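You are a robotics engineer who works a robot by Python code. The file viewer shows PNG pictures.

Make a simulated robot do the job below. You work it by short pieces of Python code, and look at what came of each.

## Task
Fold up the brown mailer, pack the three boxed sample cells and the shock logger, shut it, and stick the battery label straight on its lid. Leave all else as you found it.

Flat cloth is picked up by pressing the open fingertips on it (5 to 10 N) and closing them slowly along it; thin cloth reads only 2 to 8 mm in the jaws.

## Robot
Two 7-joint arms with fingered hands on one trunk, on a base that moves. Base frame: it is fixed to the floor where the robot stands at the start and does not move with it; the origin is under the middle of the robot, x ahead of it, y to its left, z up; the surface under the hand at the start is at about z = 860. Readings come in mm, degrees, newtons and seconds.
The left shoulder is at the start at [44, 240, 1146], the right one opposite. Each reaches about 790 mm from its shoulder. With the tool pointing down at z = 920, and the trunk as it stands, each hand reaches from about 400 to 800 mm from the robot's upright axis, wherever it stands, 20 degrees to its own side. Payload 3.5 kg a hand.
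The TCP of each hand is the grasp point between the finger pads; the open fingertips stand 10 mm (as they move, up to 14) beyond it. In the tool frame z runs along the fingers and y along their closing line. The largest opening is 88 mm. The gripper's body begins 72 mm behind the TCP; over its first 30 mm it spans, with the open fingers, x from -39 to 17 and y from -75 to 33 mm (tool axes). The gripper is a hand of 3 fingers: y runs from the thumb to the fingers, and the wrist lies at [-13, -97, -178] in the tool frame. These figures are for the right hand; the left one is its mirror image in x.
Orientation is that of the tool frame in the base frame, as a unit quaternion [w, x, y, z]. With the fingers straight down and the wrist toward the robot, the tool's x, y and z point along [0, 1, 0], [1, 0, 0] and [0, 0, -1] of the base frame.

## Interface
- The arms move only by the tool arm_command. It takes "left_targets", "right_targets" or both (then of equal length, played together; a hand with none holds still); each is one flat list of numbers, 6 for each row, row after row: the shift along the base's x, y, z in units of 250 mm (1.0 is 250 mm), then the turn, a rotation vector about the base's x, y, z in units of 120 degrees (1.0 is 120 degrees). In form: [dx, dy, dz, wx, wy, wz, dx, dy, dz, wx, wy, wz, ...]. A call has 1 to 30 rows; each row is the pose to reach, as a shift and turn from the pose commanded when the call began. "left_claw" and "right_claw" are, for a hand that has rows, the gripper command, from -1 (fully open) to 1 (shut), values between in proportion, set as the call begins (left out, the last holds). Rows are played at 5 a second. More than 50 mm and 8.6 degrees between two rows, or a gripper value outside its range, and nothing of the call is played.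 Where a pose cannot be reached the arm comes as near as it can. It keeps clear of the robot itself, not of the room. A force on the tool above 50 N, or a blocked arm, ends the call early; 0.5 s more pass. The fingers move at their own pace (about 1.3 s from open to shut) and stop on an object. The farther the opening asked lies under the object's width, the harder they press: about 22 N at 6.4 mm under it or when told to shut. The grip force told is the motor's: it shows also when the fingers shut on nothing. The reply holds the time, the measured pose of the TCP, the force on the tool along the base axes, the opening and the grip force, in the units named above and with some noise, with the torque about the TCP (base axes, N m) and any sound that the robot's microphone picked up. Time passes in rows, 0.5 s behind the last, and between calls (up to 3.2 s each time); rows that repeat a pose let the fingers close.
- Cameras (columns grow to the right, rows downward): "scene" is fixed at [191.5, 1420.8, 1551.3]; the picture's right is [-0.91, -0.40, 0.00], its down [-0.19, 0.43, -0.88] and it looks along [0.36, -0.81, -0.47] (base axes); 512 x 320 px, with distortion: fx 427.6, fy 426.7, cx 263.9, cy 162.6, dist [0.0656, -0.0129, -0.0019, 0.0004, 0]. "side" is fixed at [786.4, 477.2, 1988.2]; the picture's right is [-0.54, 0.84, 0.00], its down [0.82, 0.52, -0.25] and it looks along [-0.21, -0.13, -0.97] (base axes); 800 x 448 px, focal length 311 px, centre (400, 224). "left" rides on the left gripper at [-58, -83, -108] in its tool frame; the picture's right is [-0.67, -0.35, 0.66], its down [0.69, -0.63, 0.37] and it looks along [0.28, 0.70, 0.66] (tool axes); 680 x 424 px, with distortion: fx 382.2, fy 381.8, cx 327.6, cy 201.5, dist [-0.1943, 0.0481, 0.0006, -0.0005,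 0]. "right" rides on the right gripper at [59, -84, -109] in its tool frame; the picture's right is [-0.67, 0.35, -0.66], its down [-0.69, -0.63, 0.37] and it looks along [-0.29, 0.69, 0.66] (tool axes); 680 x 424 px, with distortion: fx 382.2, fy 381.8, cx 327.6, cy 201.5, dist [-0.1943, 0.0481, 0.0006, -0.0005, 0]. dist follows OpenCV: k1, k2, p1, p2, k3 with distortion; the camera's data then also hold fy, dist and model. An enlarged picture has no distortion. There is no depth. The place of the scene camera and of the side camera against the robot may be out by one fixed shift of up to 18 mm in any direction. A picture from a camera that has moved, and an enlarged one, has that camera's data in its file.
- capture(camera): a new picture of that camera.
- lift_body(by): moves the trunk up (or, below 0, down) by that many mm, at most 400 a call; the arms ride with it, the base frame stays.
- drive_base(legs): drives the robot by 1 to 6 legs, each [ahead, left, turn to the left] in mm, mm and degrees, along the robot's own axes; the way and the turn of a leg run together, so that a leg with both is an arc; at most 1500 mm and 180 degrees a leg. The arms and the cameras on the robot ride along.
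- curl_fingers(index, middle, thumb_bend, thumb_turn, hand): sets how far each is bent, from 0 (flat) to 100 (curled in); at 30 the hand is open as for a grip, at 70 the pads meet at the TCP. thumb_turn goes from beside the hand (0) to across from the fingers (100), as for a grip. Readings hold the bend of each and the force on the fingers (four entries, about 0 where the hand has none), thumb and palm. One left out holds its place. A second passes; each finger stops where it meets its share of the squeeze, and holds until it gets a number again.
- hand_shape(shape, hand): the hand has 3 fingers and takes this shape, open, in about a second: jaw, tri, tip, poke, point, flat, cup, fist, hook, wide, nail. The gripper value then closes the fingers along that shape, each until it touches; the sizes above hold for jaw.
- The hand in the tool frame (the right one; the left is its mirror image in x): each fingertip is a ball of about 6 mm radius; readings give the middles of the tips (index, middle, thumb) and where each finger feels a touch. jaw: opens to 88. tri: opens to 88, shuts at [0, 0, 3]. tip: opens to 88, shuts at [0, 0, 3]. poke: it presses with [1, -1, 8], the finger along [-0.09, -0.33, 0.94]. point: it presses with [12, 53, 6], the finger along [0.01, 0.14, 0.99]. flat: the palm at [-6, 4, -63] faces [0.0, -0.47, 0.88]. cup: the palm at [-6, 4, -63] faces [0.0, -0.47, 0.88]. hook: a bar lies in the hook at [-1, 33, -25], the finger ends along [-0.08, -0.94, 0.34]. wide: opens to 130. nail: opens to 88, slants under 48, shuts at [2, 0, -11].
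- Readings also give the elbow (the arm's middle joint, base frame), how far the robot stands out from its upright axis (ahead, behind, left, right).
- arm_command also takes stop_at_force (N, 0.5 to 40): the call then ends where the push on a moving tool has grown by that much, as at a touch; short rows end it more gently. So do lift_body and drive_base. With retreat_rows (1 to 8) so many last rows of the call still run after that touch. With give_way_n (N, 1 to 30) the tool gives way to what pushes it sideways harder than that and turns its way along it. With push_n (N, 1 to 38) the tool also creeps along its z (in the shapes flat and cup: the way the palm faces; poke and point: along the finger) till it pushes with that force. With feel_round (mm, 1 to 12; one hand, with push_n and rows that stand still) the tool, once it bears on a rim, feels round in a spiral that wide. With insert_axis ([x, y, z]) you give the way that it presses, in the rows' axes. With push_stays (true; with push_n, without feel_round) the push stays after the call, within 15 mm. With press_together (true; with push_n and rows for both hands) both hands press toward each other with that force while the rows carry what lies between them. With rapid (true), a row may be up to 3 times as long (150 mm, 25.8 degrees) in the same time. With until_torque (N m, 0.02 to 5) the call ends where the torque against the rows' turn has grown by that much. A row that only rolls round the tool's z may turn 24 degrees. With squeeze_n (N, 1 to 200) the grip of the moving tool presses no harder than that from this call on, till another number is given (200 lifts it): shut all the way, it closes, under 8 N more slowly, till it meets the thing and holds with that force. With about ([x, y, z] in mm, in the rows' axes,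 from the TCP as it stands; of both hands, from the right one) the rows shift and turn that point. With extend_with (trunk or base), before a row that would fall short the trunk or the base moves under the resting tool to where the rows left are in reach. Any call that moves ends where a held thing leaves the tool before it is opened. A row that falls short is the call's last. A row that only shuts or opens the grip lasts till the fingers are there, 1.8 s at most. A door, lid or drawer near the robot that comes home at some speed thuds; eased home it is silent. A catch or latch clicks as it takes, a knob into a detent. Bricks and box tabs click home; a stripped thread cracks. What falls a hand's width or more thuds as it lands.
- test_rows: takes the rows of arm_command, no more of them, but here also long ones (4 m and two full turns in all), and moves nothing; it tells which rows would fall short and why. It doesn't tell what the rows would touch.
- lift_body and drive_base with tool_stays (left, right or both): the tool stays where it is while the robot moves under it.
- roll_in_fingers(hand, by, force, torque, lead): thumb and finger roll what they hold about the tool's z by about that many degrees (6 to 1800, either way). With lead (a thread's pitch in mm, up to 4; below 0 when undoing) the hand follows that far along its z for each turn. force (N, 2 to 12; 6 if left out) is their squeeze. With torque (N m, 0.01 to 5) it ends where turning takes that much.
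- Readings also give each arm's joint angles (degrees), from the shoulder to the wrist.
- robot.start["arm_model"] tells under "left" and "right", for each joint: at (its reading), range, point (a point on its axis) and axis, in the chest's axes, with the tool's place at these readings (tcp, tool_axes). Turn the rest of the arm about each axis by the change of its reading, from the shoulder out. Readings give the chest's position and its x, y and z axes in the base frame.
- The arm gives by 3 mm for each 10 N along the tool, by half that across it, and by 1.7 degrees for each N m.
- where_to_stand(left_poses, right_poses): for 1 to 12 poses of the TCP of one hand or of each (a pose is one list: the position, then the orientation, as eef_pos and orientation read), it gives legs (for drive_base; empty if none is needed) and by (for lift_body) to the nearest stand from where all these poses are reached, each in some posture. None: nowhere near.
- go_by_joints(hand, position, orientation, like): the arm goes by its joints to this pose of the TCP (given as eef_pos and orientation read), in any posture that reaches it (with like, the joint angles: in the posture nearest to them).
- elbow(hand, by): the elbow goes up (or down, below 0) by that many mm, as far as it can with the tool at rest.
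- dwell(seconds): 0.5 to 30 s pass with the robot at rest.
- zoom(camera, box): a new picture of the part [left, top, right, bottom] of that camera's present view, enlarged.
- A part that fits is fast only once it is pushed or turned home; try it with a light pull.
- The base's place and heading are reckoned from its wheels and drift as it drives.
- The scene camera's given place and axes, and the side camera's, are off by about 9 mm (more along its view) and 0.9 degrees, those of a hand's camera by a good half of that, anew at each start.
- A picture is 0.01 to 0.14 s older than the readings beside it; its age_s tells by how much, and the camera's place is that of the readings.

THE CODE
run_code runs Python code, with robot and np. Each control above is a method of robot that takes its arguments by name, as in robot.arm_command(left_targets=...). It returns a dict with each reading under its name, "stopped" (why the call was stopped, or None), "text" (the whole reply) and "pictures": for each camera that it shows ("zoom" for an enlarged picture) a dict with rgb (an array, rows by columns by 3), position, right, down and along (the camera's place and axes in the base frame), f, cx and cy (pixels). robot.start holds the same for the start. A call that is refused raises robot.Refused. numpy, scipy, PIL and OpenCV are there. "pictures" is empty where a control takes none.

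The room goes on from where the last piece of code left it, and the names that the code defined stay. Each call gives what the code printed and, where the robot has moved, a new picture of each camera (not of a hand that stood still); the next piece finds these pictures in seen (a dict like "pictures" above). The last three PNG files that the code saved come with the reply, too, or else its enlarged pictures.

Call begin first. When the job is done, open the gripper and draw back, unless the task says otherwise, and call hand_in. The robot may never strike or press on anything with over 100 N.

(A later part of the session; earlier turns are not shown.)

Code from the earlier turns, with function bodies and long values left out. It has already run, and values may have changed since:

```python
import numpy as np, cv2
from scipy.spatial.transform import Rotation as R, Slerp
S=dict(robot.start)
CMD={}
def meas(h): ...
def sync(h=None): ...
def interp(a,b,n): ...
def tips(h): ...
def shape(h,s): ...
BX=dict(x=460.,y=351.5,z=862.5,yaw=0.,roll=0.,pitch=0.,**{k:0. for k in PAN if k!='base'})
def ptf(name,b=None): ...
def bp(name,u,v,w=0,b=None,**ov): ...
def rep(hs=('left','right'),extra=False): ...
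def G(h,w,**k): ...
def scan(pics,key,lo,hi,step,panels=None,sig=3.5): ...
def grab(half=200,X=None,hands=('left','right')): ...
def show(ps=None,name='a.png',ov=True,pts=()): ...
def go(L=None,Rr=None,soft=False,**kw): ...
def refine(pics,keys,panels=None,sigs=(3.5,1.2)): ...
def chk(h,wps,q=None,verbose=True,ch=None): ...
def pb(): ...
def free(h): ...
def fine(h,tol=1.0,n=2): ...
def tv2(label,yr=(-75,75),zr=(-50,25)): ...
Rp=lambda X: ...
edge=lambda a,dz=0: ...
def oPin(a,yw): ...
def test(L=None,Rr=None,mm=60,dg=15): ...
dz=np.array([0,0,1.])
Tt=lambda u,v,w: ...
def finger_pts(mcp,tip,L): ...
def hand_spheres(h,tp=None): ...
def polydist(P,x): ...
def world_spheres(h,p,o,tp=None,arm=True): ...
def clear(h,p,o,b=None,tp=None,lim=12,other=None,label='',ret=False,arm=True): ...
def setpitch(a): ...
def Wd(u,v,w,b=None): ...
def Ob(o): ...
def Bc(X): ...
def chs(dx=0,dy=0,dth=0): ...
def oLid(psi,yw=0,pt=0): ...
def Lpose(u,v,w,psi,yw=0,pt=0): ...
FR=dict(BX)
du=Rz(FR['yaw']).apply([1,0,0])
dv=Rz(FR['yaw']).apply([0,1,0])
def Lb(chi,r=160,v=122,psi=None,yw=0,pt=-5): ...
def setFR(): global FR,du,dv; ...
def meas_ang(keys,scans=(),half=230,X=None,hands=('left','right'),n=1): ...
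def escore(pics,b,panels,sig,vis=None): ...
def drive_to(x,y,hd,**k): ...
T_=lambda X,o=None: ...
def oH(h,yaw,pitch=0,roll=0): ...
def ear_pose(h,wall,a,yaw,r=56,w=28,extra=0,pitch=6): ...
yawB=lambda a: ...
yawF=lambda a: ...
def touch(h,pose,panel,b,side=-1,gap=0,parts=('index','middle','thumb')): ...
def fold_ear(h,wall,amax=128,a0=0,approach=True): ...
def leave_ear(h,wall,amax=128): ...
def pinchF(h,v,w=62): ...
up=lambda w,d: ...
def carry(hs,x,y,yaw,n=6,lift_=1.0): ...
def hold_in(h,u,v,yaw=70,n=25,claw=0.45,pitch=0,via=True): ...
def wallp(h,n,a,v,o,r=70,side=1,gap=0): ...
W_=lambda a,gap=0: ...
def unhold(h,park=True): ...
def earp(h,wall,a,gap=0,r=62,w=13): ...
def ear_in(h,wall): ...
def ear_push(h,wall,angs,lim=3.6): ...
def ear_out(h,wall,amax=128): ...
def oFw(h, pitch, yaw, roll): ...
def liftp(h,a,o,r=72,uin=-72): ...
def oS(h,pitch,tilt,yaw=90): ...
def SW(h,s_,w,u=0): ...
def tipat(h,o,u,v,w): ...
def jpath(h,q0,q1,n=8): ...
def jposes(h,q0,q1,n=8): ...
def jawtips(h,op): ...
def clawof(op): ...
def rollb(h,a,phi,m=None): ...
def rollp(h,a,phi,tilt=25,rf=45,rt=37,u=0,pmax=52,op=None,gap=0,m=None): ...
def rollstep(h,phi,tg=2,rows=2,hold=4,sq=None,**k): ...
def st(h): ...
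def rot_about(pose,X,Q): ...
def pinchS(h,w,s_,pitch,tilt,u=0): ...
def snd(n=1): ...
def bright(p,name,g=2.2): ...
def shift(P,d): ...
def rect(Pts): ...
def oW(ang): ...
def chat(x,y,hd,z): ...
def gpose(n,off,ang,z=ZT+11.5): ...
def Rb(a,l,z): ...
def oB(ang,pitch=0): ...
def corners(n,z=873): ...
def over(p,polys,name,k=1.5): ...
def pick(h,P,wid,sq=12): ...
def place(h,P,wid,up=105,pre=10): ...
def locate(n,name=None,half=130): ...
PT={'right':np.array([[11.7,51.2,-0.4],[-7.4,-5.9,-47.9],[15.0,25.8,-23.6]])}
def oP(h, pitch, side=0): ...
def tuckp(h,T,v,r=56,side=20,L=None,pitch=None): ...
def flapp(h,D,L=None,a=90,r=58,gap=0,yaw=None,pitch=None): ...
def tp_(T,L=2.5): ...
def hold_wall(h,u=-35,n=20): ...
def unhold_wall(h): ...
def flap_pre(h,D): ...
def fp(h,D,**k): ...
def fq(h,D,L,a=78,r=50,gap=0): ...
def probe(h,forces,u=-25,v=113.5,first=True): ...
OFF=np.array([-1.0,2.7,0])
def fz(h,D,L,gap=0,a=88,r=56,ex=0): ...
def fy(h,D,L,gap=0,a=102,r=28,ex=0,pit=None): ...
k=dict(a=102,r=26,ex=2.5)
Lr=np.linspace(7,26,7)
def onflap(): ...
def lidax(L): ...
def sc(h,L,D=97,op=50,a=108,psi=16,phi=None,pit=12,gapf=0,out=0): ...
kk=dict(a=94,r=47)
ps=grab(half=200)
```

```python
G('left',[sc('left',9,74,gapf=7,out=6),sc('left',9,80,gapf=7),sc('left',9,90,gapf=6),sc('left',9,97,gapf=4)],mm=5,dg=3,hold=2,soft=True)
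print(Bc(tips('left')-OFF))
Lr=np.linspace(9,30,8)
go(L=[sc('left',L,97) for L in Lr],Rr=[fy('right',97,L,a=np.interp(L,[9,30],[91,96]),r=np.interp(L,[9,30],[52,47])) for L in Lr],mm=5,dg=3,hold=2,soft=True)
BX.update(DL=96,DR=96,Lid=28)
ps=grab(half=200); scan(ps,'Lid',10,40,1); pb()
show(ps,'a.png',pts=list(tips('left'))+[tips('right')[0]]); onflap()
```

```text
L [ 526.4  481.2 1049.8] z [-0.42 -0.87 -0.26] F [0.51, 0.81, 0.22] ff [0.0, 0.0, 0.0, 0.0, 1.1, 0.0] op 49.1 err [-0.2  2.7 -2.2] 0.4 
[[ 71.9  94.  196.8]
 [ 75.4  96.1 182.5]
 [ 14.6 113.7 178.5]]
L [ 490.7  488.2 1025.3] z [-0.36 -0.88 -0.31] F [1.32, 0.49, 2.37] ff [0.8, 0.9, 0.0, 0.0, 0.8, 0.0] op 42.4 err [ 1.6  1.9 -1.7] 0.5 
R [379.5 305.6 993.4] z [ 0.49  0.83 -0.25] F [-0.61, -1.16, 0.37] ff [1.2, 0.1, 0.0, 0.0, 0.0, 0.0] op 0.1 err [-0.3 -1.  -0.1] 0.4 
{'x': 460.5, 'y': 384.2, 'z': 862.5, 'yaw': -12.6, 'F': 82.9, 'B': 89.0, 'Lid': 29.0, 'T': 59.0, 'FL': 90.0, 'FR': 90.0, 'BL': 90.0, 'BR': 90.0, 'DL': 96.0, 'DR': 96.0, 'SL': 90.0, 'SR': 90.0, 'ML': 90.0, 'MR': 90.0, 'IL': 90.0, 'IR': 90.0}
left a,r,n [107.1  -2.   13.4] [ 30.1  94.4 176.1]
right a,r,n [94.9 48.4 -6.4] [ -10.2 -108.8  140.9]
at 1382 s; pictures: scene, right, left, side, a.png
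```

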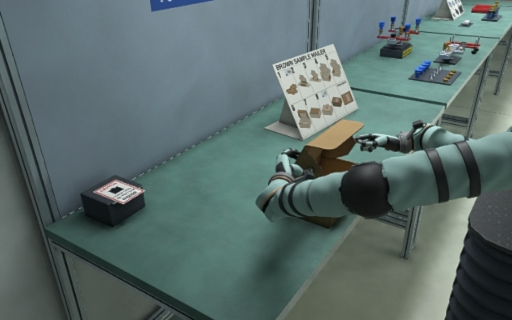

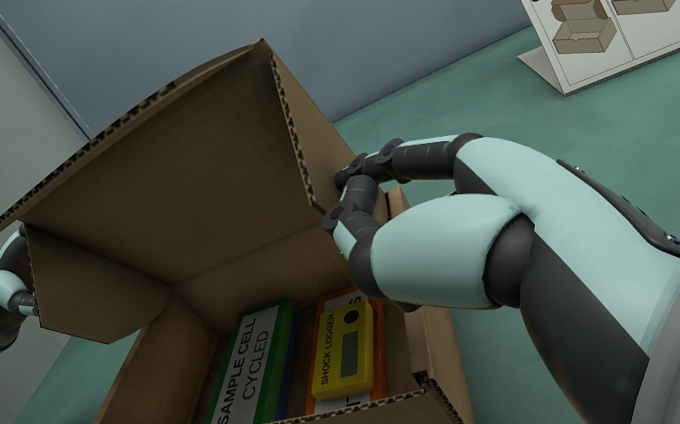

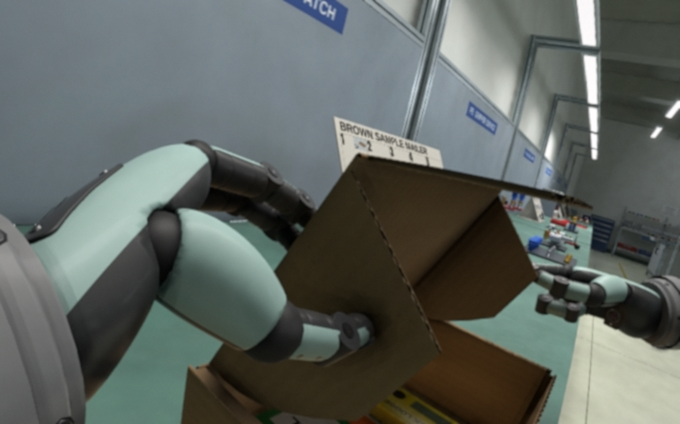

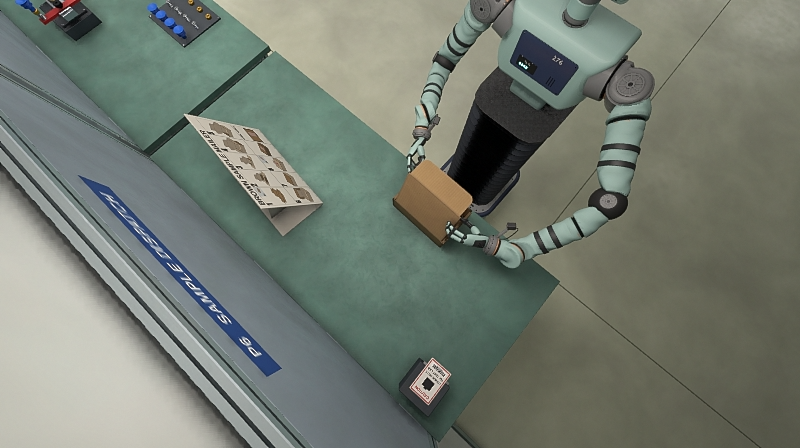

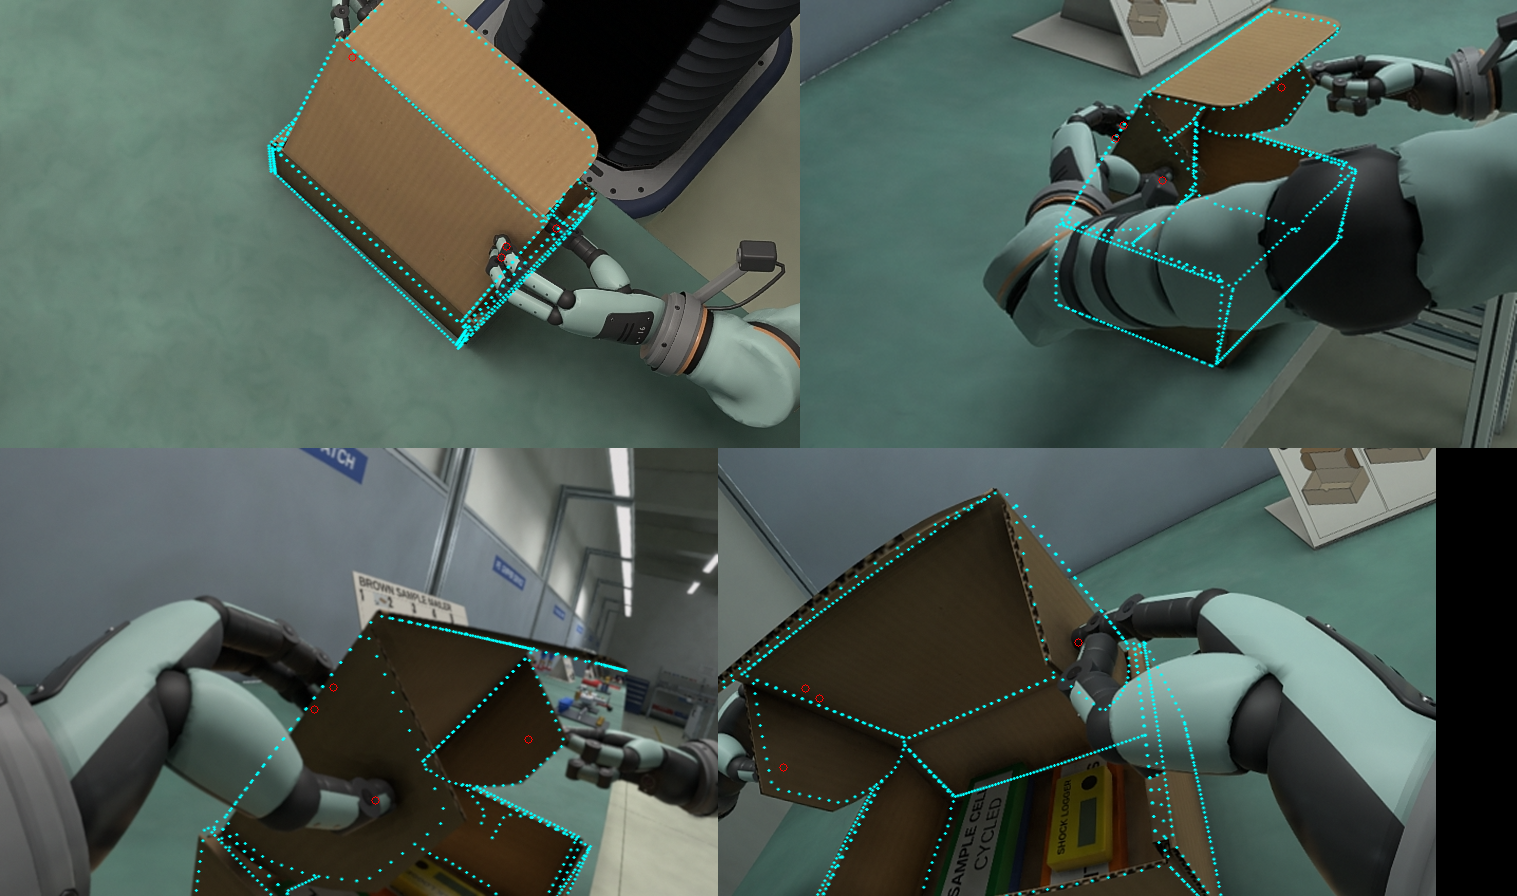

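```python
Lr=np.linspace(33,51,7)
WL=[sc('left',L,98) for L in Lr]; WR=[fy('right',97,L,a=np.interp(L,[30,51],[96,103]),r=np.interp(L,[30,51],[47,43])) for L in Lr]
clear('right',*shift(WR[-1],-OFF),b=dict(Lid=51),lim=20); clear('left',*shift(WL[-1],-OFF),b=dict(Lid=51),tp=jawtips('left',50),lim=20)
go(L=WL,Rr=WR,mm=6,dg=3,hold=2,soft=True)
BX.update(DL=94,DR=95,Lid=49)
ps=grab(half=200); scan(ps,'Lid',35,60,1); refine(ps,['x','y','yaw','T']); pb()
show(ps,'a.png',pts=list(tips('left'))+[tips('right')[0]]); show(ps,'b.png',ov=False); onflap()
```

```text
right index2/DR:-2 index1/DR:11 thumb2/DR:13 middle0/SR:18 middle1/SR:18 middle0/MR:18 middle1/MR:18 middle1/F:20
 left thumb2/DL:-2 middle2/Lid:0 index2/Lid:2 middle2/DL:9 index1/Lid:12 index2/DL:12 middle1/Lid:13 index1/DL:13 middle1/DL:14
L [470.4 492.  996.5] z [-0.29 -0.9  -0.33] F [1.0, 0.74, 3.93] ff [0.7, 2.3, 0.0, 0.0, 0.9, 0.0] op 44.2 err [0.8 1.8 1.6] 0.4 
R [361.1 311.2 965.7] z [ 0.48  0.82 -0.32] F [0.15, -0.79, -0.79] ff [1.1, 0.0, 0.0, 0.0, 0.1, 0.0] op 80.9 err [0.1 1.7 0.1] 0.4 
{'x': 455.6, 'y': 385.7, 'z': 862.5, 'yaw': -11.2, 'F': 82.9, 'B': 89.0, 'Lid': 47.0, 'T': 57.5, 'FL': 90.0, 'FR': 90.0, 'BL': 90.0, 'BR': 90.0, 'DL': 94.0, 'DR': 95.0, 'SL': 90.0, 'SR': 90.0, 'ML': 90.0, 'MR': 90.0, 'IL': 90.0, 'IR': 90.0}
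left a,r,n [95.6 -6.  14.8] [  6.1  93.8 151.5]
right a,r,n [97.2 48.  -4.5] [ -28.4 -108.   112.9]
at 1384 s; pictures: scene, right, left, side, a.png, b.png
```

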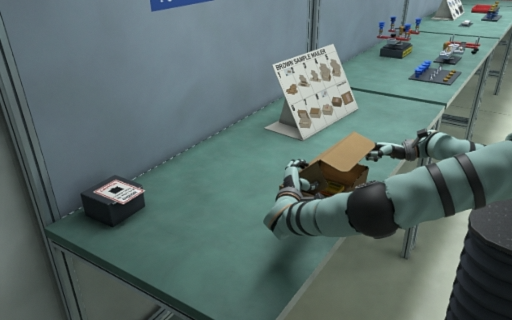

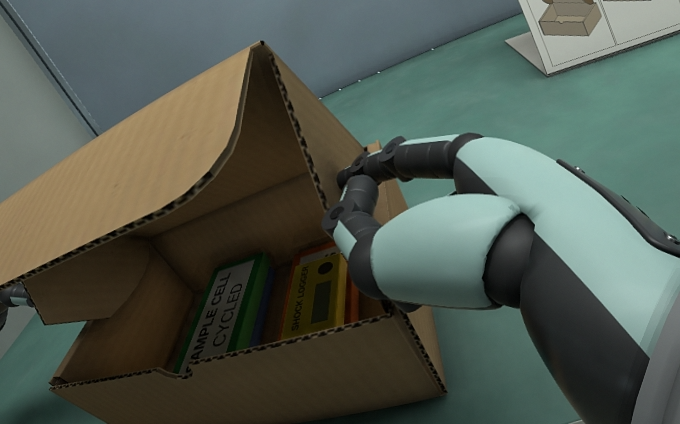

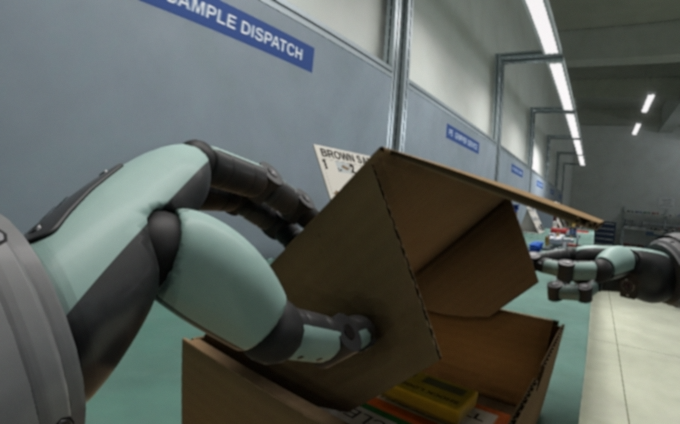

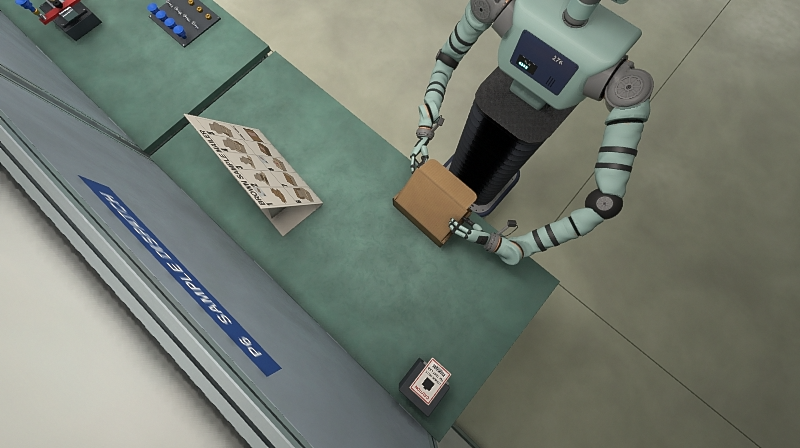

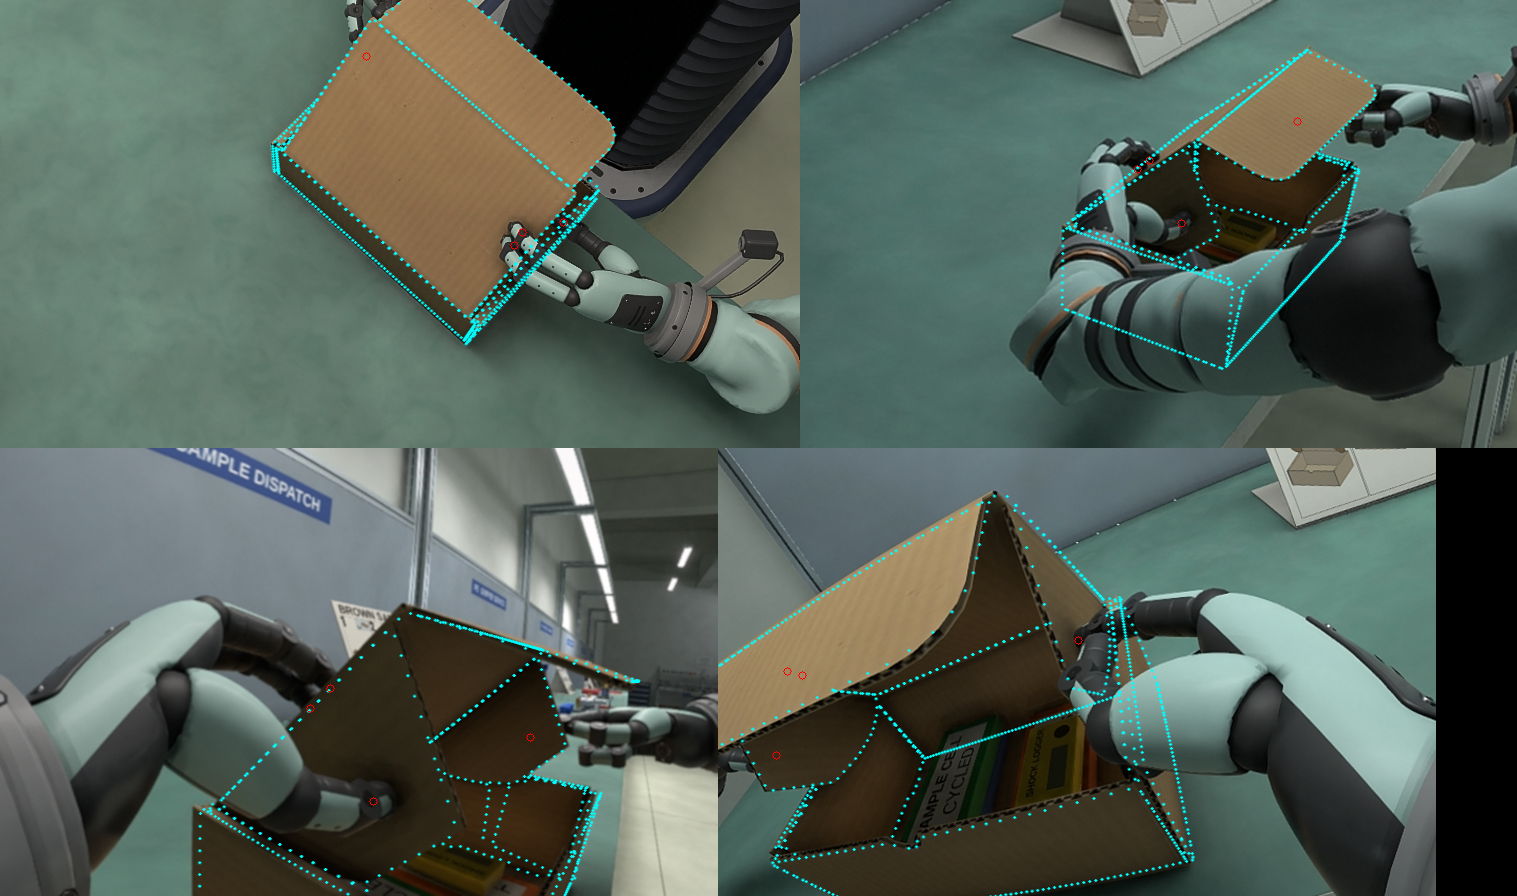

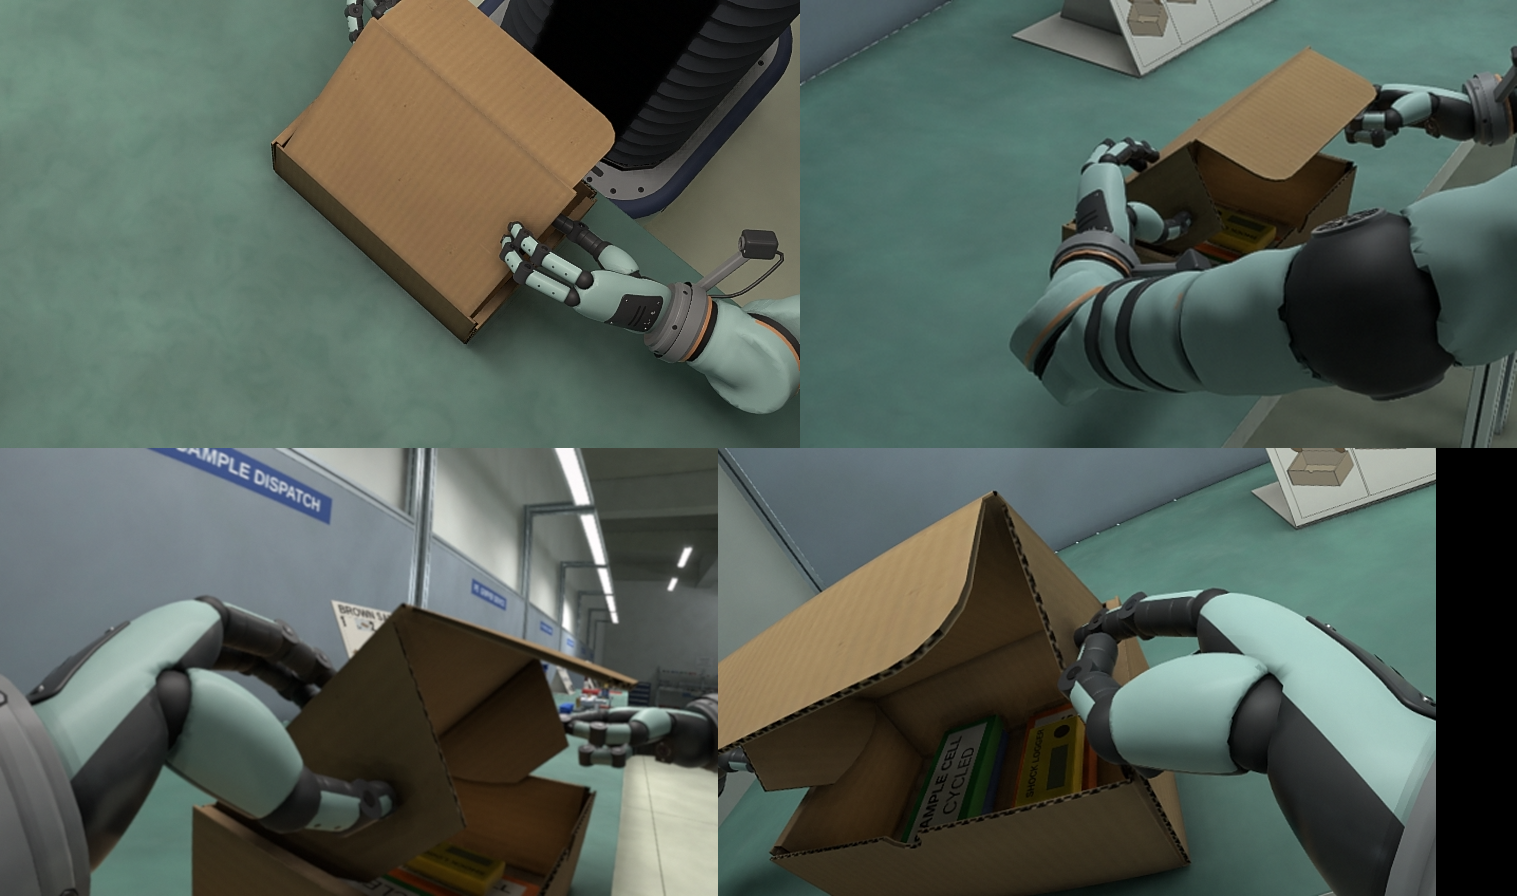

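```python
G('right',[shift(CMD['right'],-dv*12+dz*2),shift(CMD['right'],-dv*50+dz*15)],mm=8,hold=2,soft=True); rep(['left'])
ps=grab(half=200); refine(ps,['x','y','yaw','Lid','T','F']); pb(); show(ps,'a.png')
def tk(T,L,v=0,r=50,gap=0,pitch=None,yaw=30,roll=-60):
    o=oFw('right',np.interp(L+T,[105,165],[62,32]) if pitch is None else pitch,yaw,roll)
    X=bp('T',307.5+r,v,-7.5-gap,T=T,Lid=L)
    return (X-o.apply(PT['right'][0])+OFF,o)
for yaw,roll in ((15,-45),(30,-60),(30,-90),(45,-90),(10,0),(20,-120)):
    print('yaw',yaw,'roll',roll)
    W=[(58,47,25),(58,47,0),(85,50,0),(104,55,0),(102,66,0)]
    for T,L,g in W[1:]: clear('right',*shift(tk(T,L,gap=g,yaw=yaw,roll=roll),-OFF),b=dict(T=T,Lid=L),lim=15,label=f'  {T} {L}')
    chk('right',[tk(T,L,gap=g,yaw=yaw,roll=roll) for T,L,g in W])
```

```text
R [349.  261.2 980. ] z [ 0.48  0.82 -0.31] F [-0.24, 0.13, 0.0] ff [0.1, 0.0, 0.0, 0.1, 0.0, 0.0] op 0.0 err [-1.1  0.5 -0.6] 0.7 
L [470.2 492.  996.3] z [-0.29 -0.9  -0.33] F [1.16, 1.03, 3.17] ff [0.5, 1.9, 0.1, 0.0, 1.0, 0.1] op 44.3 err [0.6 1.8 1.4] 0.4 
{'x': 455.2, 'y': 385.3, 'z': 862.5, 'yaw': -11.2, 'F': 86.9, 'B': 89.0, 'Lid': 47.0, 'T': 58.5, 'FL': 90.0, 'FR': 90.0, 'BL': 90.0, 'BR': 90.0, 'DL': 94.0, 'DR': 95.0, 'SL': 90.0, 'SR': 90.0, 'ML': 90.0, 'MR': 90.0, 'IL': 90.0, 'IR': 90.0}
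yaw 15 roll -45
  58 47 right index2/T:0 index1/T:13
  85 50 right index2/T:-1 index1/T:13
  104 55 right index2/T:-1 index1/T:12
  102 66 right index2/T:-1 index2/F:12 index1/T:12
chk right ok (12, 0, [27.0, -11.0, -48.0, 112.0, 3.0, -135.0, 122.0]) end [ 18.   0. -61.  86. -43. -95. 152.] elbow [ -4. 246. 965.]
yaw 30 roll -60
  58 47 right index2/T:-1 index1/T:13
  85 50 right index2/T:-1 index1/T:12
  104 55 right index2/T:-1 index1/T:11
  102 66 right index2/T:-1 index1/T:10 index2/F:12
chk right ok (13, 0, [27.0, -10.0, -45.0, 115.0, 9.0, -135.0, 124.0]) end [ 16.   5. -59.  96. -39. -85. 150.] elbow [-19. 223. 961.]
yaw 30 roll -90
  58 47 right index2/T:-1 index1/T:12
  85 50 right index2/T:-1 index1/T:12
  104 55 right index2/T:-1 index1/T:11
  102 66 right index2/T:-1 index2/F:11 index1/T:11
chk right FAIL at wp 0 [ 344.  451. 1062.] e 3 [  35.  -23.  -36.  100.   24. -162.  167.]
yaw 45 roll -90
  58 47 right index2/T:-1 index1/T:12
  85 50 right index2/T:-1 index1/T:10
  104 55 right index2/T:-1 index1/T:9
  102 66 right index2/T:-1 index1/T:8 index2/F:12
chk right ok (6, 0, [32.0, -17.0, -38.0, 111.0, 26.0, -153.0, 148.0]) end [ 12.   1. -50. 106. -20. -85. 148.] elbow [-32. 242. 957.]
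yaw 10 roll 0
  58 47 right index2/T:0 index1/T:14
  85 50 right index2/T:-1 index1/T:13
  104 55 right index2/T:-1 index1/T:12
  102 66 right index2/T:-1 index1/T:12 index2/F:13
chk right ok (14, 0, [19.0, 17.0, -37.0, 130.0, 16.0, -92.0, 82.0]) end [ 22.  19. -68.  96. -52. -76. 119.] elbow [  3. 147. 980.]
yaw 20 roll -120
  58 47 right index2/T:-1 index1/T:12
  85 50 right index2/T:-1 index1/T:13
  104 55 right index2/T:-1 index1/T:13
  102 66 right index2/T:-1 index2/F:11 index1/T:13
chk right FAIL at wp 0 [ 370.  413. 1054.] e 11 [  32.  -23.  -27.  102.   14. -147.  172.]
at 1387 s; pictures: scene, right, side, a.png
```

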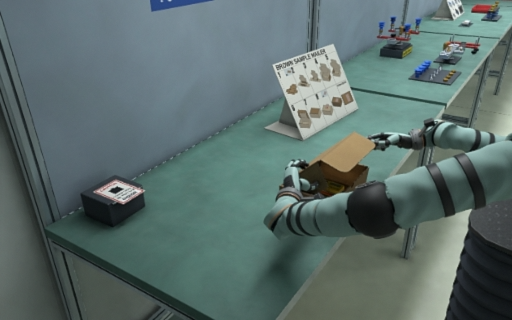

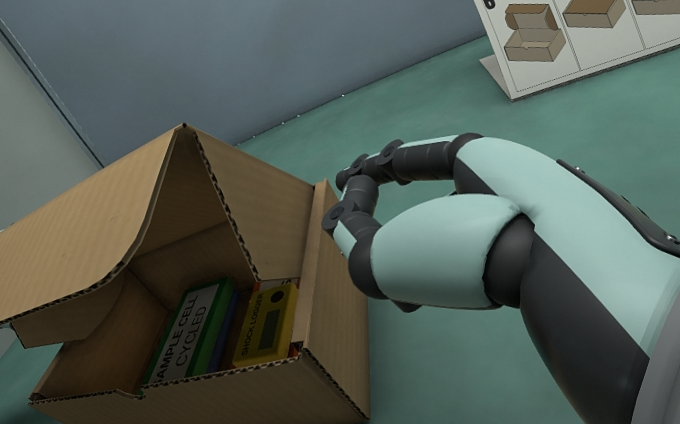

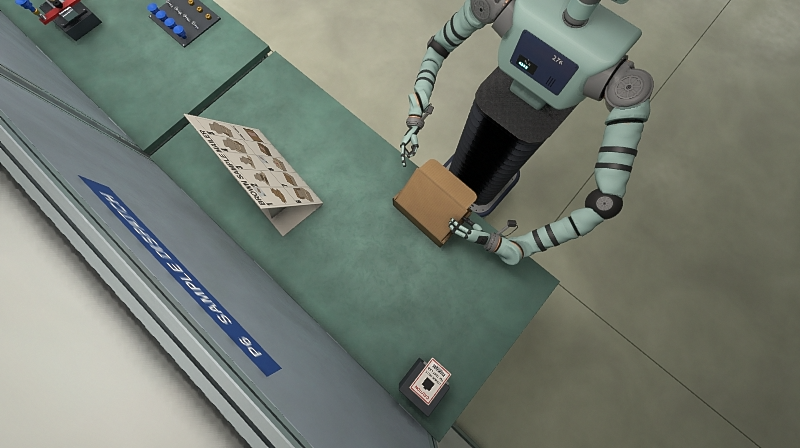

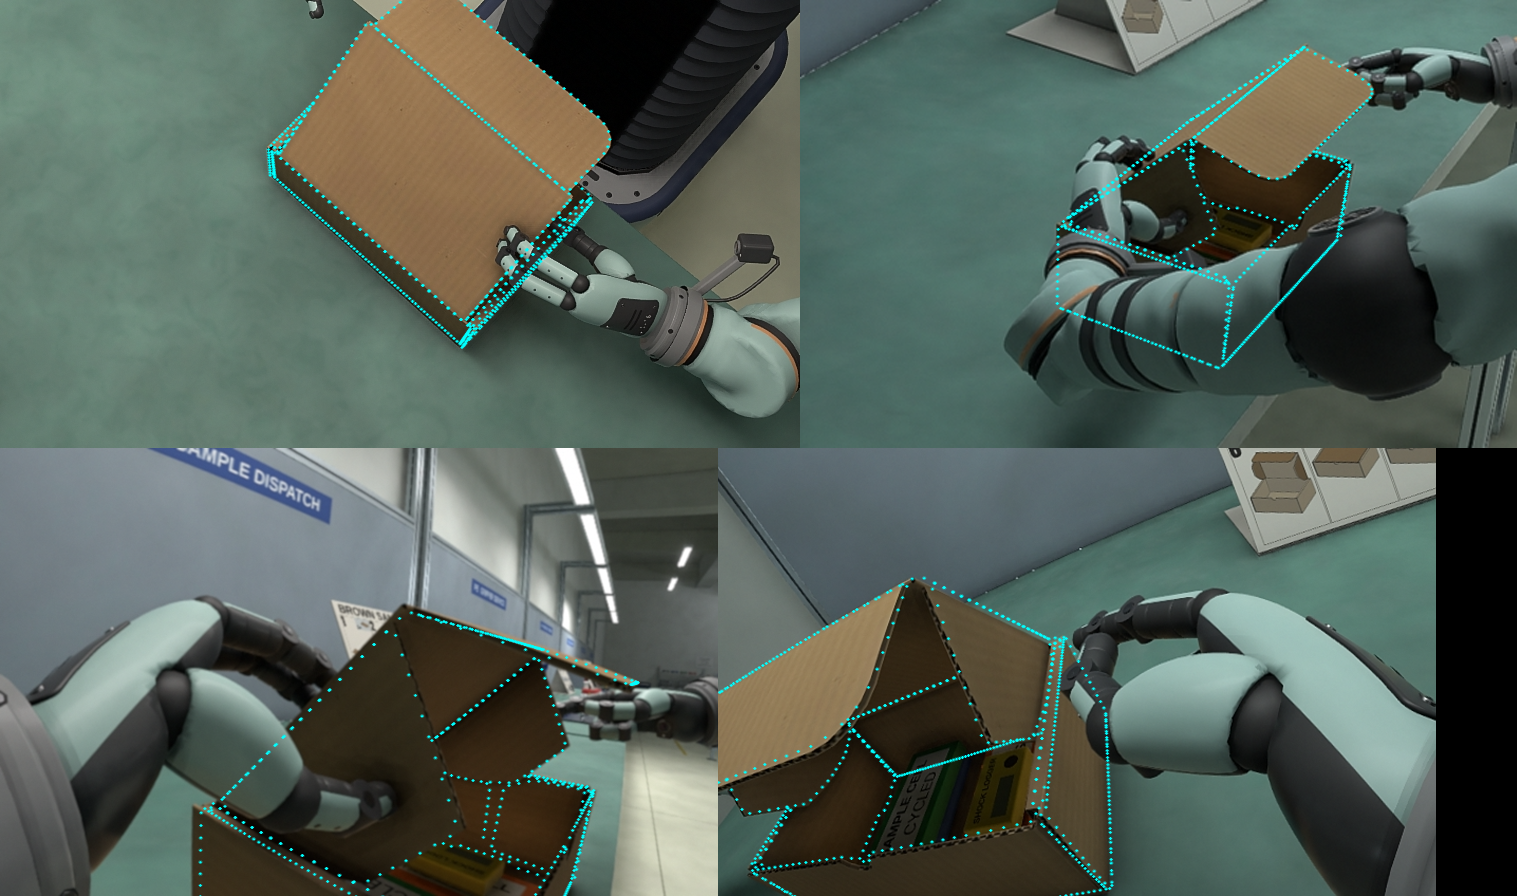

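```python
BX['F']=86; setFR(); print(FR)
def lo(h,L,psi,phi,pit):
    s=1 if h=='left' else -1; ea,ev,en,H=lidax(L); eo=s*ev
    y0=np.cos(np.radians(phi))*en+np.sin(np.radians(phi))*ea; y=np.cos(np.radians(psi))*y0-np.sin(np.radians(psi))*eo
    z=-np.cos(np.radians(psi))*eo-np.sin(np.radians(psi))*y0; x=np.cross(y,z)*1.; dn=x if x@ea<0 else -x
    z=np.cos(np.radians(pit))*z+np.sin(np.radians(pit))*dn; x=np.cross(y,z)
    return R.from_matrix(np.array([x,y,z]).T)
def lp(h,L,a=89,v=93,psi=60,phi=-10,pit=5,op=50,gap=0,off=True):
    s=1 if h=='left' else -1; ea,ev,en,H=lidax(L); o=lo(h,L,psi,phi,pit); T=jawtips(h,op)[:2]; d=o.apply(T)
    p=H+a*ea+s*v*ev-d.mean(0); p=p+en*(7.5+gap-((p+d-H)@en).min())
    return (p+(OFF if off else 0),o)
ea,ev,en,H=lidax(47); print(((tips('left')-OFF-H)@np.array([ea,ev,en]).T).round(1))
P=lp('left',47,psi=16,phi=-13,pit=12); print(P[0]-CMD['left'][0],np.degrees((P[1]*CMD['left'][1].inv()).magnitude()))
W=[lp('left',47,psi=35),lp('left',47,v=89),lp('left',66,v=89),lp('left',90,v=89,phi=0)]
chk('left',W)
for L,w in zip((47,47,66,90),W): clear('left',*shift(w,-OFF),b=dict(Lid=L,T=100,DL=91),tp=jawtips('left',50),lim=20)
W=[(58,47,25),(58,47,0),(85,50,0),(106,55,0),(103,66,0)]
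for v in (-40,0):
  for yaw,roll in ((25,0),(40,0),(40,-30),(55,-30),(25,25)):
    print('v',v,'yaw',yaw,'roll',roll,end=' ')
    chk('right',[tk(T,L,v=v,gap=g,yaw=yaw,roll=roll) for T,L,g in W])
    for T,L,g in W[1::3]: clear('right',*shift(tk(T,L,v=v,gap=g,yaw=yaw,roll=roll),-OFF),b=dict(T=T,Lid=L),lim=15,label=f'  {T} {L}')
```

```text
{'x': np.float64(455.1979432545585), 'y': 385.3437771053973, 'z': 862.5, 'yaw': -11.160000000000002, 'roll': 0, 'pitch': 0, 'F': 86, 'B': 89, 'Lid': 47.0, 'T': 58.5, 'FL': 90, 'FR': 90, 'BL': 90, 'BR': 90, 'DL': 94, 'DR': 95, 'SL': 90, 'SR': 90, 'ML': 90, 'MR': 90, 'IL': 90, 'IR': 90}
[[ 95.4  93.6   7. ]
 [ 81.9  96.    6.1]
 [ 99.7 111.4 -47.4]]
[-1.44986149  1.58277434  3.65057345] 4.042827432472838
chk left FAIL at wp 1 [ 478.  500. 1002.] e 15 [ 70.  30. -93.  23. -21. 104.  82.]
 left middle2/Lid:0 index2/Lid:1 middle2/DL:8 index2/DL:10 index1/Lid:14 thumb2/DL:14 middle1/Lid:15 index1/DL:15 middle1/DL:17
 left middle2/Lid:0 index2/Lid:1 middle2/DL:12 index2/DL:13 index1/Lid:15 middle1/Lid:15
 left middle2/Lid:0 index2/Lid:1 middle2/DL:12 index2/DL:13 index1/Lid:15 middle1/Lid:15
 left index2/Lid:0 middle2/Lid:1 middle2/DL:12 index2/DL:12 index1/Lid:14 middle1/Lid:16 thumb2/SL:16 middle2/ML:17 index2/ML:17
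v -40 yaw 25 roll 0 chk right ok (9, 0, [25.0, 31.0, -38.0, 135.0, 29.0, -87.0, 65.0]) end [ -9.  -3. -18. 101. -75.  12.  65.] elbow [-130.  261.  952.]
  58 47 right index2/T:0 index1/T:14
  103 66 right index2/T:-1 index1/T:10 index2/F:11 middle0/F:14 middle1/F:14
v -40 yaw 40 roll 0 chk right ok (13, 0, [31.0, 47.0, -40.0, 131.0, 40.0, -62.0, 54.0]) end [  5.  23. -32.  98. -12.  11.  28.] elbow [-80. 125. 971.]
  58 47 right index2/T:0 middle1/T:12 thumb1/T:13 index1/T:13 thumb2/T:13 middle0/T:14 middle2/T:15
  103 66 right index2/T:-1 middle0/F:5 middle1/F:5 index1/T:8 index2/F:11 middle0/T:14 middle1/T:14
v -40 yaw 40 roll -30 chk right ok (9, 0, [22.0, 21.0, -36.0, 135.0, 27.0, -97.0, 79.0]) end [ -4.   9. -31. 103. -75. -11. 110.] elbow [-120.  202.  952.]
  58 47 right index2/T:0 index1/T:13
  103 66 right index2/T:-1 index1/T:8 index2/F:11
v -40 yaw 55 roll -30 chk right ok (11, 0, [27.0, 38.0, -36.0, 133.0, 41.0, -76.0, 70.0]) end [  3.  22. -33. 101.  -7.   3.  49.] elbow [-89. 132. 967.]
  58 47 right index2/T:0 index1/T:12 middle0/T:13 middle1/T:13
  103 66 right index2/T:-1 index1/T:5 middle0/F:8 middle1/F:8 index2/F:11
v -40 yaw 25 roll 25 chk right ok (13, 0, [38.0, 52.0, -45.0, 131.0, 43.0, -59.0, 44.0]) end [  6.  26. -33. 102. -19.   4.  20.] elbow [-79. 112. 976.]
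  58 47 right index2/T:0 thumb1/T:11 thumb2/T:12 index1/T:14
  103 66 right index2/T:-1 middle1/F:10 index1/T:10 index2/F:11 middle0/F:12 middle2/F:13 thumb2/F:14
v 0 yaw 25 roll 0 chk right ok (13, 0, [29.0, 24.0, -43.0, 131.0, 26.0, -91.0, 68.0]) end [  9.  19. -47.  99. -79. -31. 112.] elbow [-61. 147. 965.]
  58 47 right index2/T:0 index1/T:14
  103 66 right index2/T:-1 index1/T:10 index2/F:13 middle0/F:14 middle1/F:14
v 0 yaw 40 roll 0 chk right ok (15, 0, [35.0, 39.0, -44.0, 129.0, 37.0, -68.0, 57.0]) end [  6.  16. -33.  96. -24.   8.  35.] elbow [-72. 160. 960.]
  58 47 right index2/T:0 middle1/T:12 thumb1/T:13 index1/T:13 middle2/T:13 thumb2/T:13 middle0/T:14
  103 66 right index2/T:-1 middle0/F:5 middle1/F:5 index1/T:8 index2/F:13 middle0/T:14 middle1/T:14
v 0 yaw 40 roll -30 chk right ok (13, 0, [21.0, 19.0, -37.0, 131.0, 23.0, -90.0, 83.0]) end [  8.  17. -48. 100. -67. -35. 125.] elbow [-63. 158. 961.]
  58 47 right index2/T:0 index1/T:13
  103 66 right index2/T:-1 index1/T:8 index2/F:13
v 0 yaw 55 roll -30 chk right ok (14, 0, [30.0, 31.0, -40.0, 130.0, 37.0, -81.0, 73.0]) end [  4.  15. -34.  98. -21.   0.  59.] elbow [-79. 165. 958.]
  58 47 right index2/T:0 index1/T:12 middle0/T:13 middle1/T:13
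  103 66 right index2/T:-1 index1/T:5 middle0/F:8 middle1/F:8 index2/F:13
v 0 yaw 25 roll 25 chk right ok (16, 0, [41.0, 44.0, -48.0, 128.0, 41.0, -66.0, 48.0]) end [  7.  20. -35. 100. -31.   0.  29.] elbow [-67. 141. 966.]
  58 47 right index2/T:0 thumb1/T:11 thumb2/T:12 index1/T:14
  103 66 right index2/T:-1 middle1/F:10 index1/T:10 middle0/F:12 middle2/F:13 index2/F:13 thumb2/F:14
at 1387 s; pictures: none, as the robot has not moved
```

```python
def lo2(h,L,psi,gam):
    # start: z inward, y = lid normal; psi lifts the wrist off the lid, gam swings it toward the lid's front edge
    s=1 if h=='left' else -1; ea,ev,en,H=lidax(L); eo=s*ev
    d=np.cos(np.radians(gam))*eo+np.sin(np.radians(gam))*ea
    y=np.cos(np.radians(psi))*en-np.sin(np.radians(psi))*d; z=-np.cos(np.radians(psi))*d-np.sin(np.radians(psi))*en
    return R.from_matrix(np.array([np.cross(y,z),y,z]).T)
def lq(h,L,o,a=89,v=93,op=50,gap=0):
    s=1 if h=='left' else -1; ea,ev,en,H=lidax(L); T=jawtips(h,op)[:2]; d=o.apply(T)
    p=H+a*ea+s*v*ev-d.mean(0); p=p+en*(7.5+gap-((p+d-H)@en).min())
    return (p+OFF,o)
for psi in (35,45,55,70):
  for gam in (15,30,45):
    print(psi,gam,end=' ')
    W=[lq('left',47,lo2('left',47,psi,gam),v=91),lq('left',67,lo2('left',60,psi,gam),v=91)]
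    if chk('left',W):
        for L,w in zip((47,67),W): clear('left',*shift(w,-OFF),b=dict(Lid=L,T=60 if L==47 else 103,DL=91),tp=jawtips('left',50),lim=11,label='    ')
```

```text
35 15 chk left ok (54, 0, [68.0, 46.0, -93.0, 56.0, -1.0, 67.0, 83.0]) end [ 61.  47. -85.  60.  -3.  64.  68.] elbow [ 258.  817. 1161.]
     left middle2/Lid:0 index2/Lid:0 middle2/DL:9 thumb2/DL:10
     left middle2/Lid:0 index2/Lid:1 thumb2/SL:1 thumb2/ML:1 thumb2/FL:5 thumb2/IL:7 middle2/DL:9 thumb2/DL:10
35 30 chk left ok (52, 0, [72.0, 56.0, -95.0, 78.0, 9.0, 36.0, 91.0]) end [ 58.  56. -81.  82.   9.  31.  72.] elbow [ 240.  861. 1178.]
     left middle2/Lid:0 index2/Lid:0 thumb2/DL:6 middle2/DL:7
     left middle2/Lid:0 index2/Lid:1 thumb2/SL:3 thumb2/ML:3 thumb2/FL:6 thumb2/DL:6 thumb2/IL:6 middle2/DL:7
35 45 chk left ok (46, 1, [51.0, 59.0, -71.0, 98.0, 15.0, -1.0, 78.0]) end [ 51.  59. -71.  98.  15.  -1.  78.] elbow [ 221.  882. 1167.]
     left middle2/Lid:0 index2/Lid:0 thumb2/DL:0 middle2/DL:6
     left middle2/Lid:0 thumb2/DL:0 index2/Lid:1 middle2/DL:6 thumb2/ML:6 thumb2/SL:7 thumb2/IL:7 thumb2/FL:9
45 15 chk left ok (46, 0, [73.0, 42.0, -97.0, 48.0, -11.0, 76.0, 88.0]) end [ 67.  47. -89.  58. -12.  65.  77.] elbow [ 271.  807. 1185.]
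     left middle2/Lid:0 index2/Lid:0 middle2/DL:9
     left middle2/Lid:0 index2/Lid:1 middle2/DL:9
45 30 chk left ok (45, 0, [80.0, 53.0, -102.0, 72.0, -3.0, 44.0, 102.0]) end [ 68.  57. -90.  81.  -2.  33.  88.] elbow [ 258.  847. 1215.]
     left middle2/Lid:0 index2/Lid:0 middle2/DL:7
     left middle2/Lid:0 index2/Lid:1 middle2/DL:7
45 45 chk left ok (33, 0, [92.0, 56.0, -114.0, 87.0, 8.0, 18.0, 114.0]) end [ 72.  61. -93.  96.   7.   3.  98.] elbow [ 254.  861. 1239.]
     left middle2/Lid:0 index2/Lid:0 thumb2/DL:6 middle2/DL:6
     left middle2/Lid:0 index2/Lid:1 thumb2/DL:6 middle2/DL:6
55 15 chk left ok (33, 0, [77.0, 36.0, -100.0, 35.0, -23.0, 89.0, 90.0]) end [ 72.  45. -92.  55. -22.  69.  84.] elbow [ 281.  790. 1204.]
     left middle2/Lid:0 index2/Lid:0 middle2/DL:9
     left middle2/Lid:0 index2/Lid:1 middle2/DL:9
55 30 chk left ok (40, 0, [85.0, 48.0, -107.0, 63.0, -15.0, 56.0, 110.0]) end [ 77.  55. -98.  77. -14.  38. 102.] elbow [ 273.  827. 1243.]
     left middle2/Lid:0 index2/Lid:0 middle2/DL:7
     left middle2/Lid:0 index2/Lid:1 middle2/DL:7
55 45 chk left ok (27, 0, [98.0, 51.0, -120.0, 79.0, -7.0, 32.0, 127.0]) end [  88.   58. -110.   92.   -6.   11.  119.] elbow [ 273.  826. 1291.]
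     left middle2/Lid:0 index2/Lid:0 middle2/DL:6 thumb2/DL:11
     left middle2/Lid:0 index2/Lid:1 middle2/DL:6 thumb2/DL:11
70 15 chk left FAIL at wp 0 [ 481.  502. 1010.] e 2 [  78.   26. -102.   15.  -34.  107.   86.]
70 30 chk left ok (38, 0, [88.0, 38.0, -109.0, 44.0, -32.0, 79.0, 112.0]) end [  84.   49. -102.   68.  -33.   53.  116.] elbow [ 288.  789. 1265.]
     left middle2/Lid:0 index2/Lid:0 middle2/DL:7
     left middle2/Lid:0 index2/Lid:1 middle2/DL:7
70 45 chk left ok (29, 0, [97.0, 43.0, -118.0, 62.0, -29.0, 58.0, 135.0]) end [  96.   51. -116.   82.  -31.   30.  140.] elbow [ 286.  784. 1317.]
     left middle2/Lid:0 index2/Lid:0 middle2/DL:6
     left middle2/Lid:0 index2/Lid:1 middle2/DL:6
at 1387 s; pictures: none, as the robot has not moved
```

```python
W=[lq('left',47.5,lo2('left',47,ps_,g_),v=v_) for ps_,g_,v_ in ((24,14,93.5),(36,18,91.5),(48,22,89.5))]
chk('left',W)
G('left',W,mm=6,dg=4,hold=2,soft=True)
kt=dict(v=-10,yaw=30,roll=-10)
P1=tk(58,47,gap=30,**kt); P0=(CMD['right'][0]+dz*90-dv*10,CMD['right'][1]); Pm=(P1[0]-dv*90+dz*25,oFw('right',45,45,-35))
chk('right',[P0,Pm,P1]); cur=CMD['right']
for Wp in (P0,Pm,P1):
    for p,o in interp(cur,Wp,4): clear('right',p-OFF,o,lim=28,other=(meas('left')[0],meas('left')[1]))
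    cur=Wp
```

```text
chk left ok (48, 2, [77.0, 47.0, -99.0, 58.0, -11.0, 63.0, 98.0]) end [ 77.  47. -99.  58. -11.  63.  98.] elbow [ 285.  792. 1228.]
L [ 474.4  500.1 1003.9] z [-0.45 -0.54 -0.71] F [1.26, 0.17, 2.04] ff [0.9, 1.7, 0.1, 0.0, 0.0, 0.0] op 49.2 err [ 1.1  1.4 -1.7] 0.4 
chk right ok (4, 1, [5.0, 29.0, -20.0, 140.0, 24.0, -63.0, 65.0]) end [ 20.  14. -35. 133.  23. -93.  60.] elbow [  8. 167. 976.]
 right clear
 right clear
 right clear
 right clear
 right clear
 right clear
 right clear
 right clear
 right clear
 right clear
 right clear
 right clear
at 1390 s; pictures: scene, left, side
```

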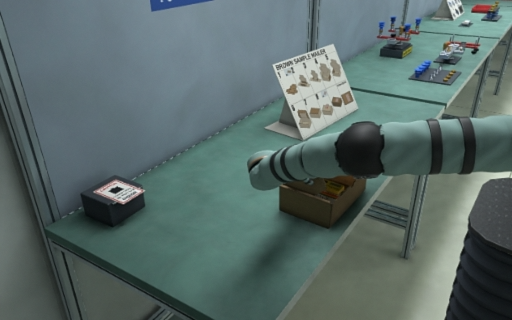

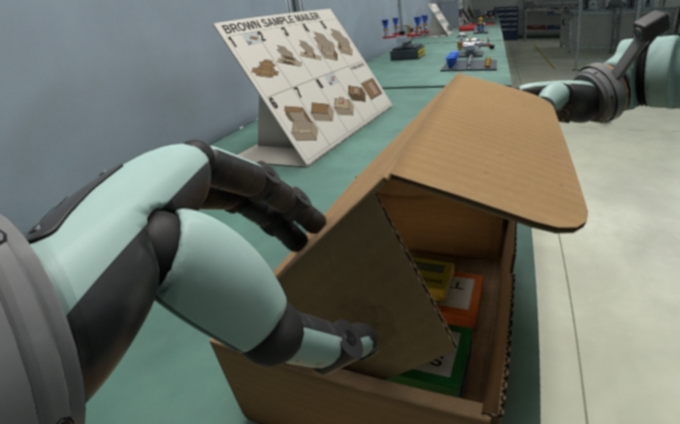

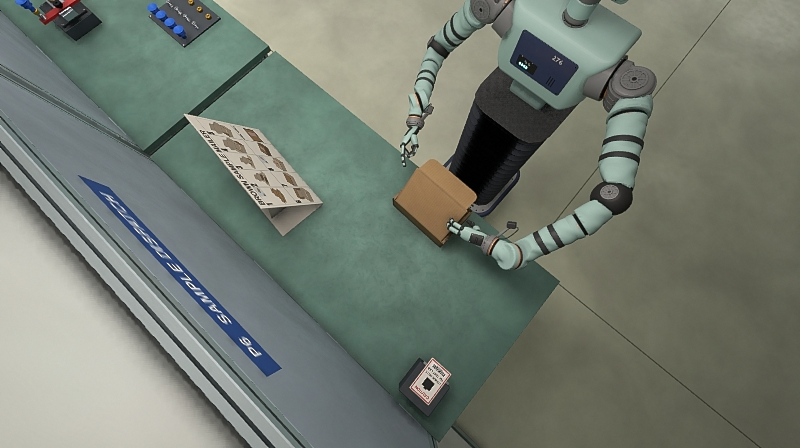

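```python
P1=tk(58,47,gap=22,**kt); P0=(CMD['right'][0]+dz*75-dv*5,CMD['right'][1]); Pm=(P1[0]-dv*70+dz*15+du*25,oFw('right',48,55,-30))
ok=chk('right',[P0,Pm,P1]); cur=CMD['right']
for Wp in (P0,Pm,P1):
    for p,o in interp(cur,Wp,4): clear('right',p-OFF,o,lim=22,other=(meas('left')[0],meas('left')[1]))
    cur=Wp
G('right',[P0,Pm,P1],mm=25,dg=6,hold=2); fine('right'); rep(extra=True)
BX['DL']=89;BX['DR']=89
ps=grab(half=200); refine(ps,['x','y','yaw','Lid','T','F']); pb(); show(ps,'a.png',pts=[tips('right')[0]])
```

```text
chk right ok (11, 2, [22.0, 34.0, -34.0, 133.0, 28.0, -70.0, 67.0]) end [ 26.  22. -41. 132.  24. -92.  71.] elbow [ 28. 124. 999.]
 right clear
 right clear
 right clear
 right clear
 right clear
 right clear
 right clear
 right clear
 right clear
 right clear
 right clear
 right clear
R [ 322.8  375.5 1037.5] z [ 0.45  0.15 -0.88] F [0.33, -0.1, 0.01] ff [0.0, 0.1, 0.0, 0.0, 0.1, 0.1] op 0.0 err [-2.2 -2.  -2.2] 0.3 
R [ 325.9  377.3 1039.7] z [ 0.44  0.16 -0.88] F [0.01, -0.34, 0.32] ff [0.1, 0.0, 0.0, 0.1, 0.1, 0.0] op 0.0 err [ 0.9 -0.2 -0. ] 0.4 
L [ 473.9  500.7 1003.6] z [-0.45 -0.54 -0.71] F [1.31, -0.78, 1.13] ff [0.8, 1.2, 0.1, 0.0, 0.0, 0.0] op 49.4 err [ 0.6  2.  -2. ] 0.2 
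   g 0.0 bend [47.0, 47.0, 48.0, 100.0] tips [[485.7, 472.6, 1013.0], [494.5, 476.9, 1005.6], [456.0, 525.8, 992.5]] J [79.8, 47.6, -105.0, 59.5, -5.0, 62.7, 93.9] touch [[-4.4, 26.6, 7.1], [8.4, 28.7, 8.9], None]
R [ 325.9  377.3 1039.7] z [ 0.44  0.16 -0.88] F [0.01, -0.34, 0.32] ff [0.1, 0.0, 0.0, 0.1, 0.1, 0.0] op 0.0 err [ 0.9 -0.2 -0. ] 0.4 
   g 0.2 bend [29.0, 100.0, 99.0, 87.0] tips [[370.1, 394.6, 1065.1], [301.2, 361.5, 1078.6], [336.2, 391.7, 1073.4]] J [25.3, 22.1, -40.4, 132.8, 24.7, -92.5, 70.5] touch None
{'x': 455.2, 'y': 385.7, 'z': 862.5, 'yaw': -11.3, 'F': 85.6, 'B': 89.0, 'Lid': 47.0, 'T': 58.5, 'FL': 90.0, 'FR': 90.0, 'BL': 90.0, 'BR': 90.0, 'DL': 89.0, 'DR': 89.0, 'SL': 90.0, 'SR': 90.0, 'ML': 90.0, 'MR': 90.0, 'IL': 90.0, 'IR': 90.0}
at 1396 s; pictures: scene, right, side, a.png
```

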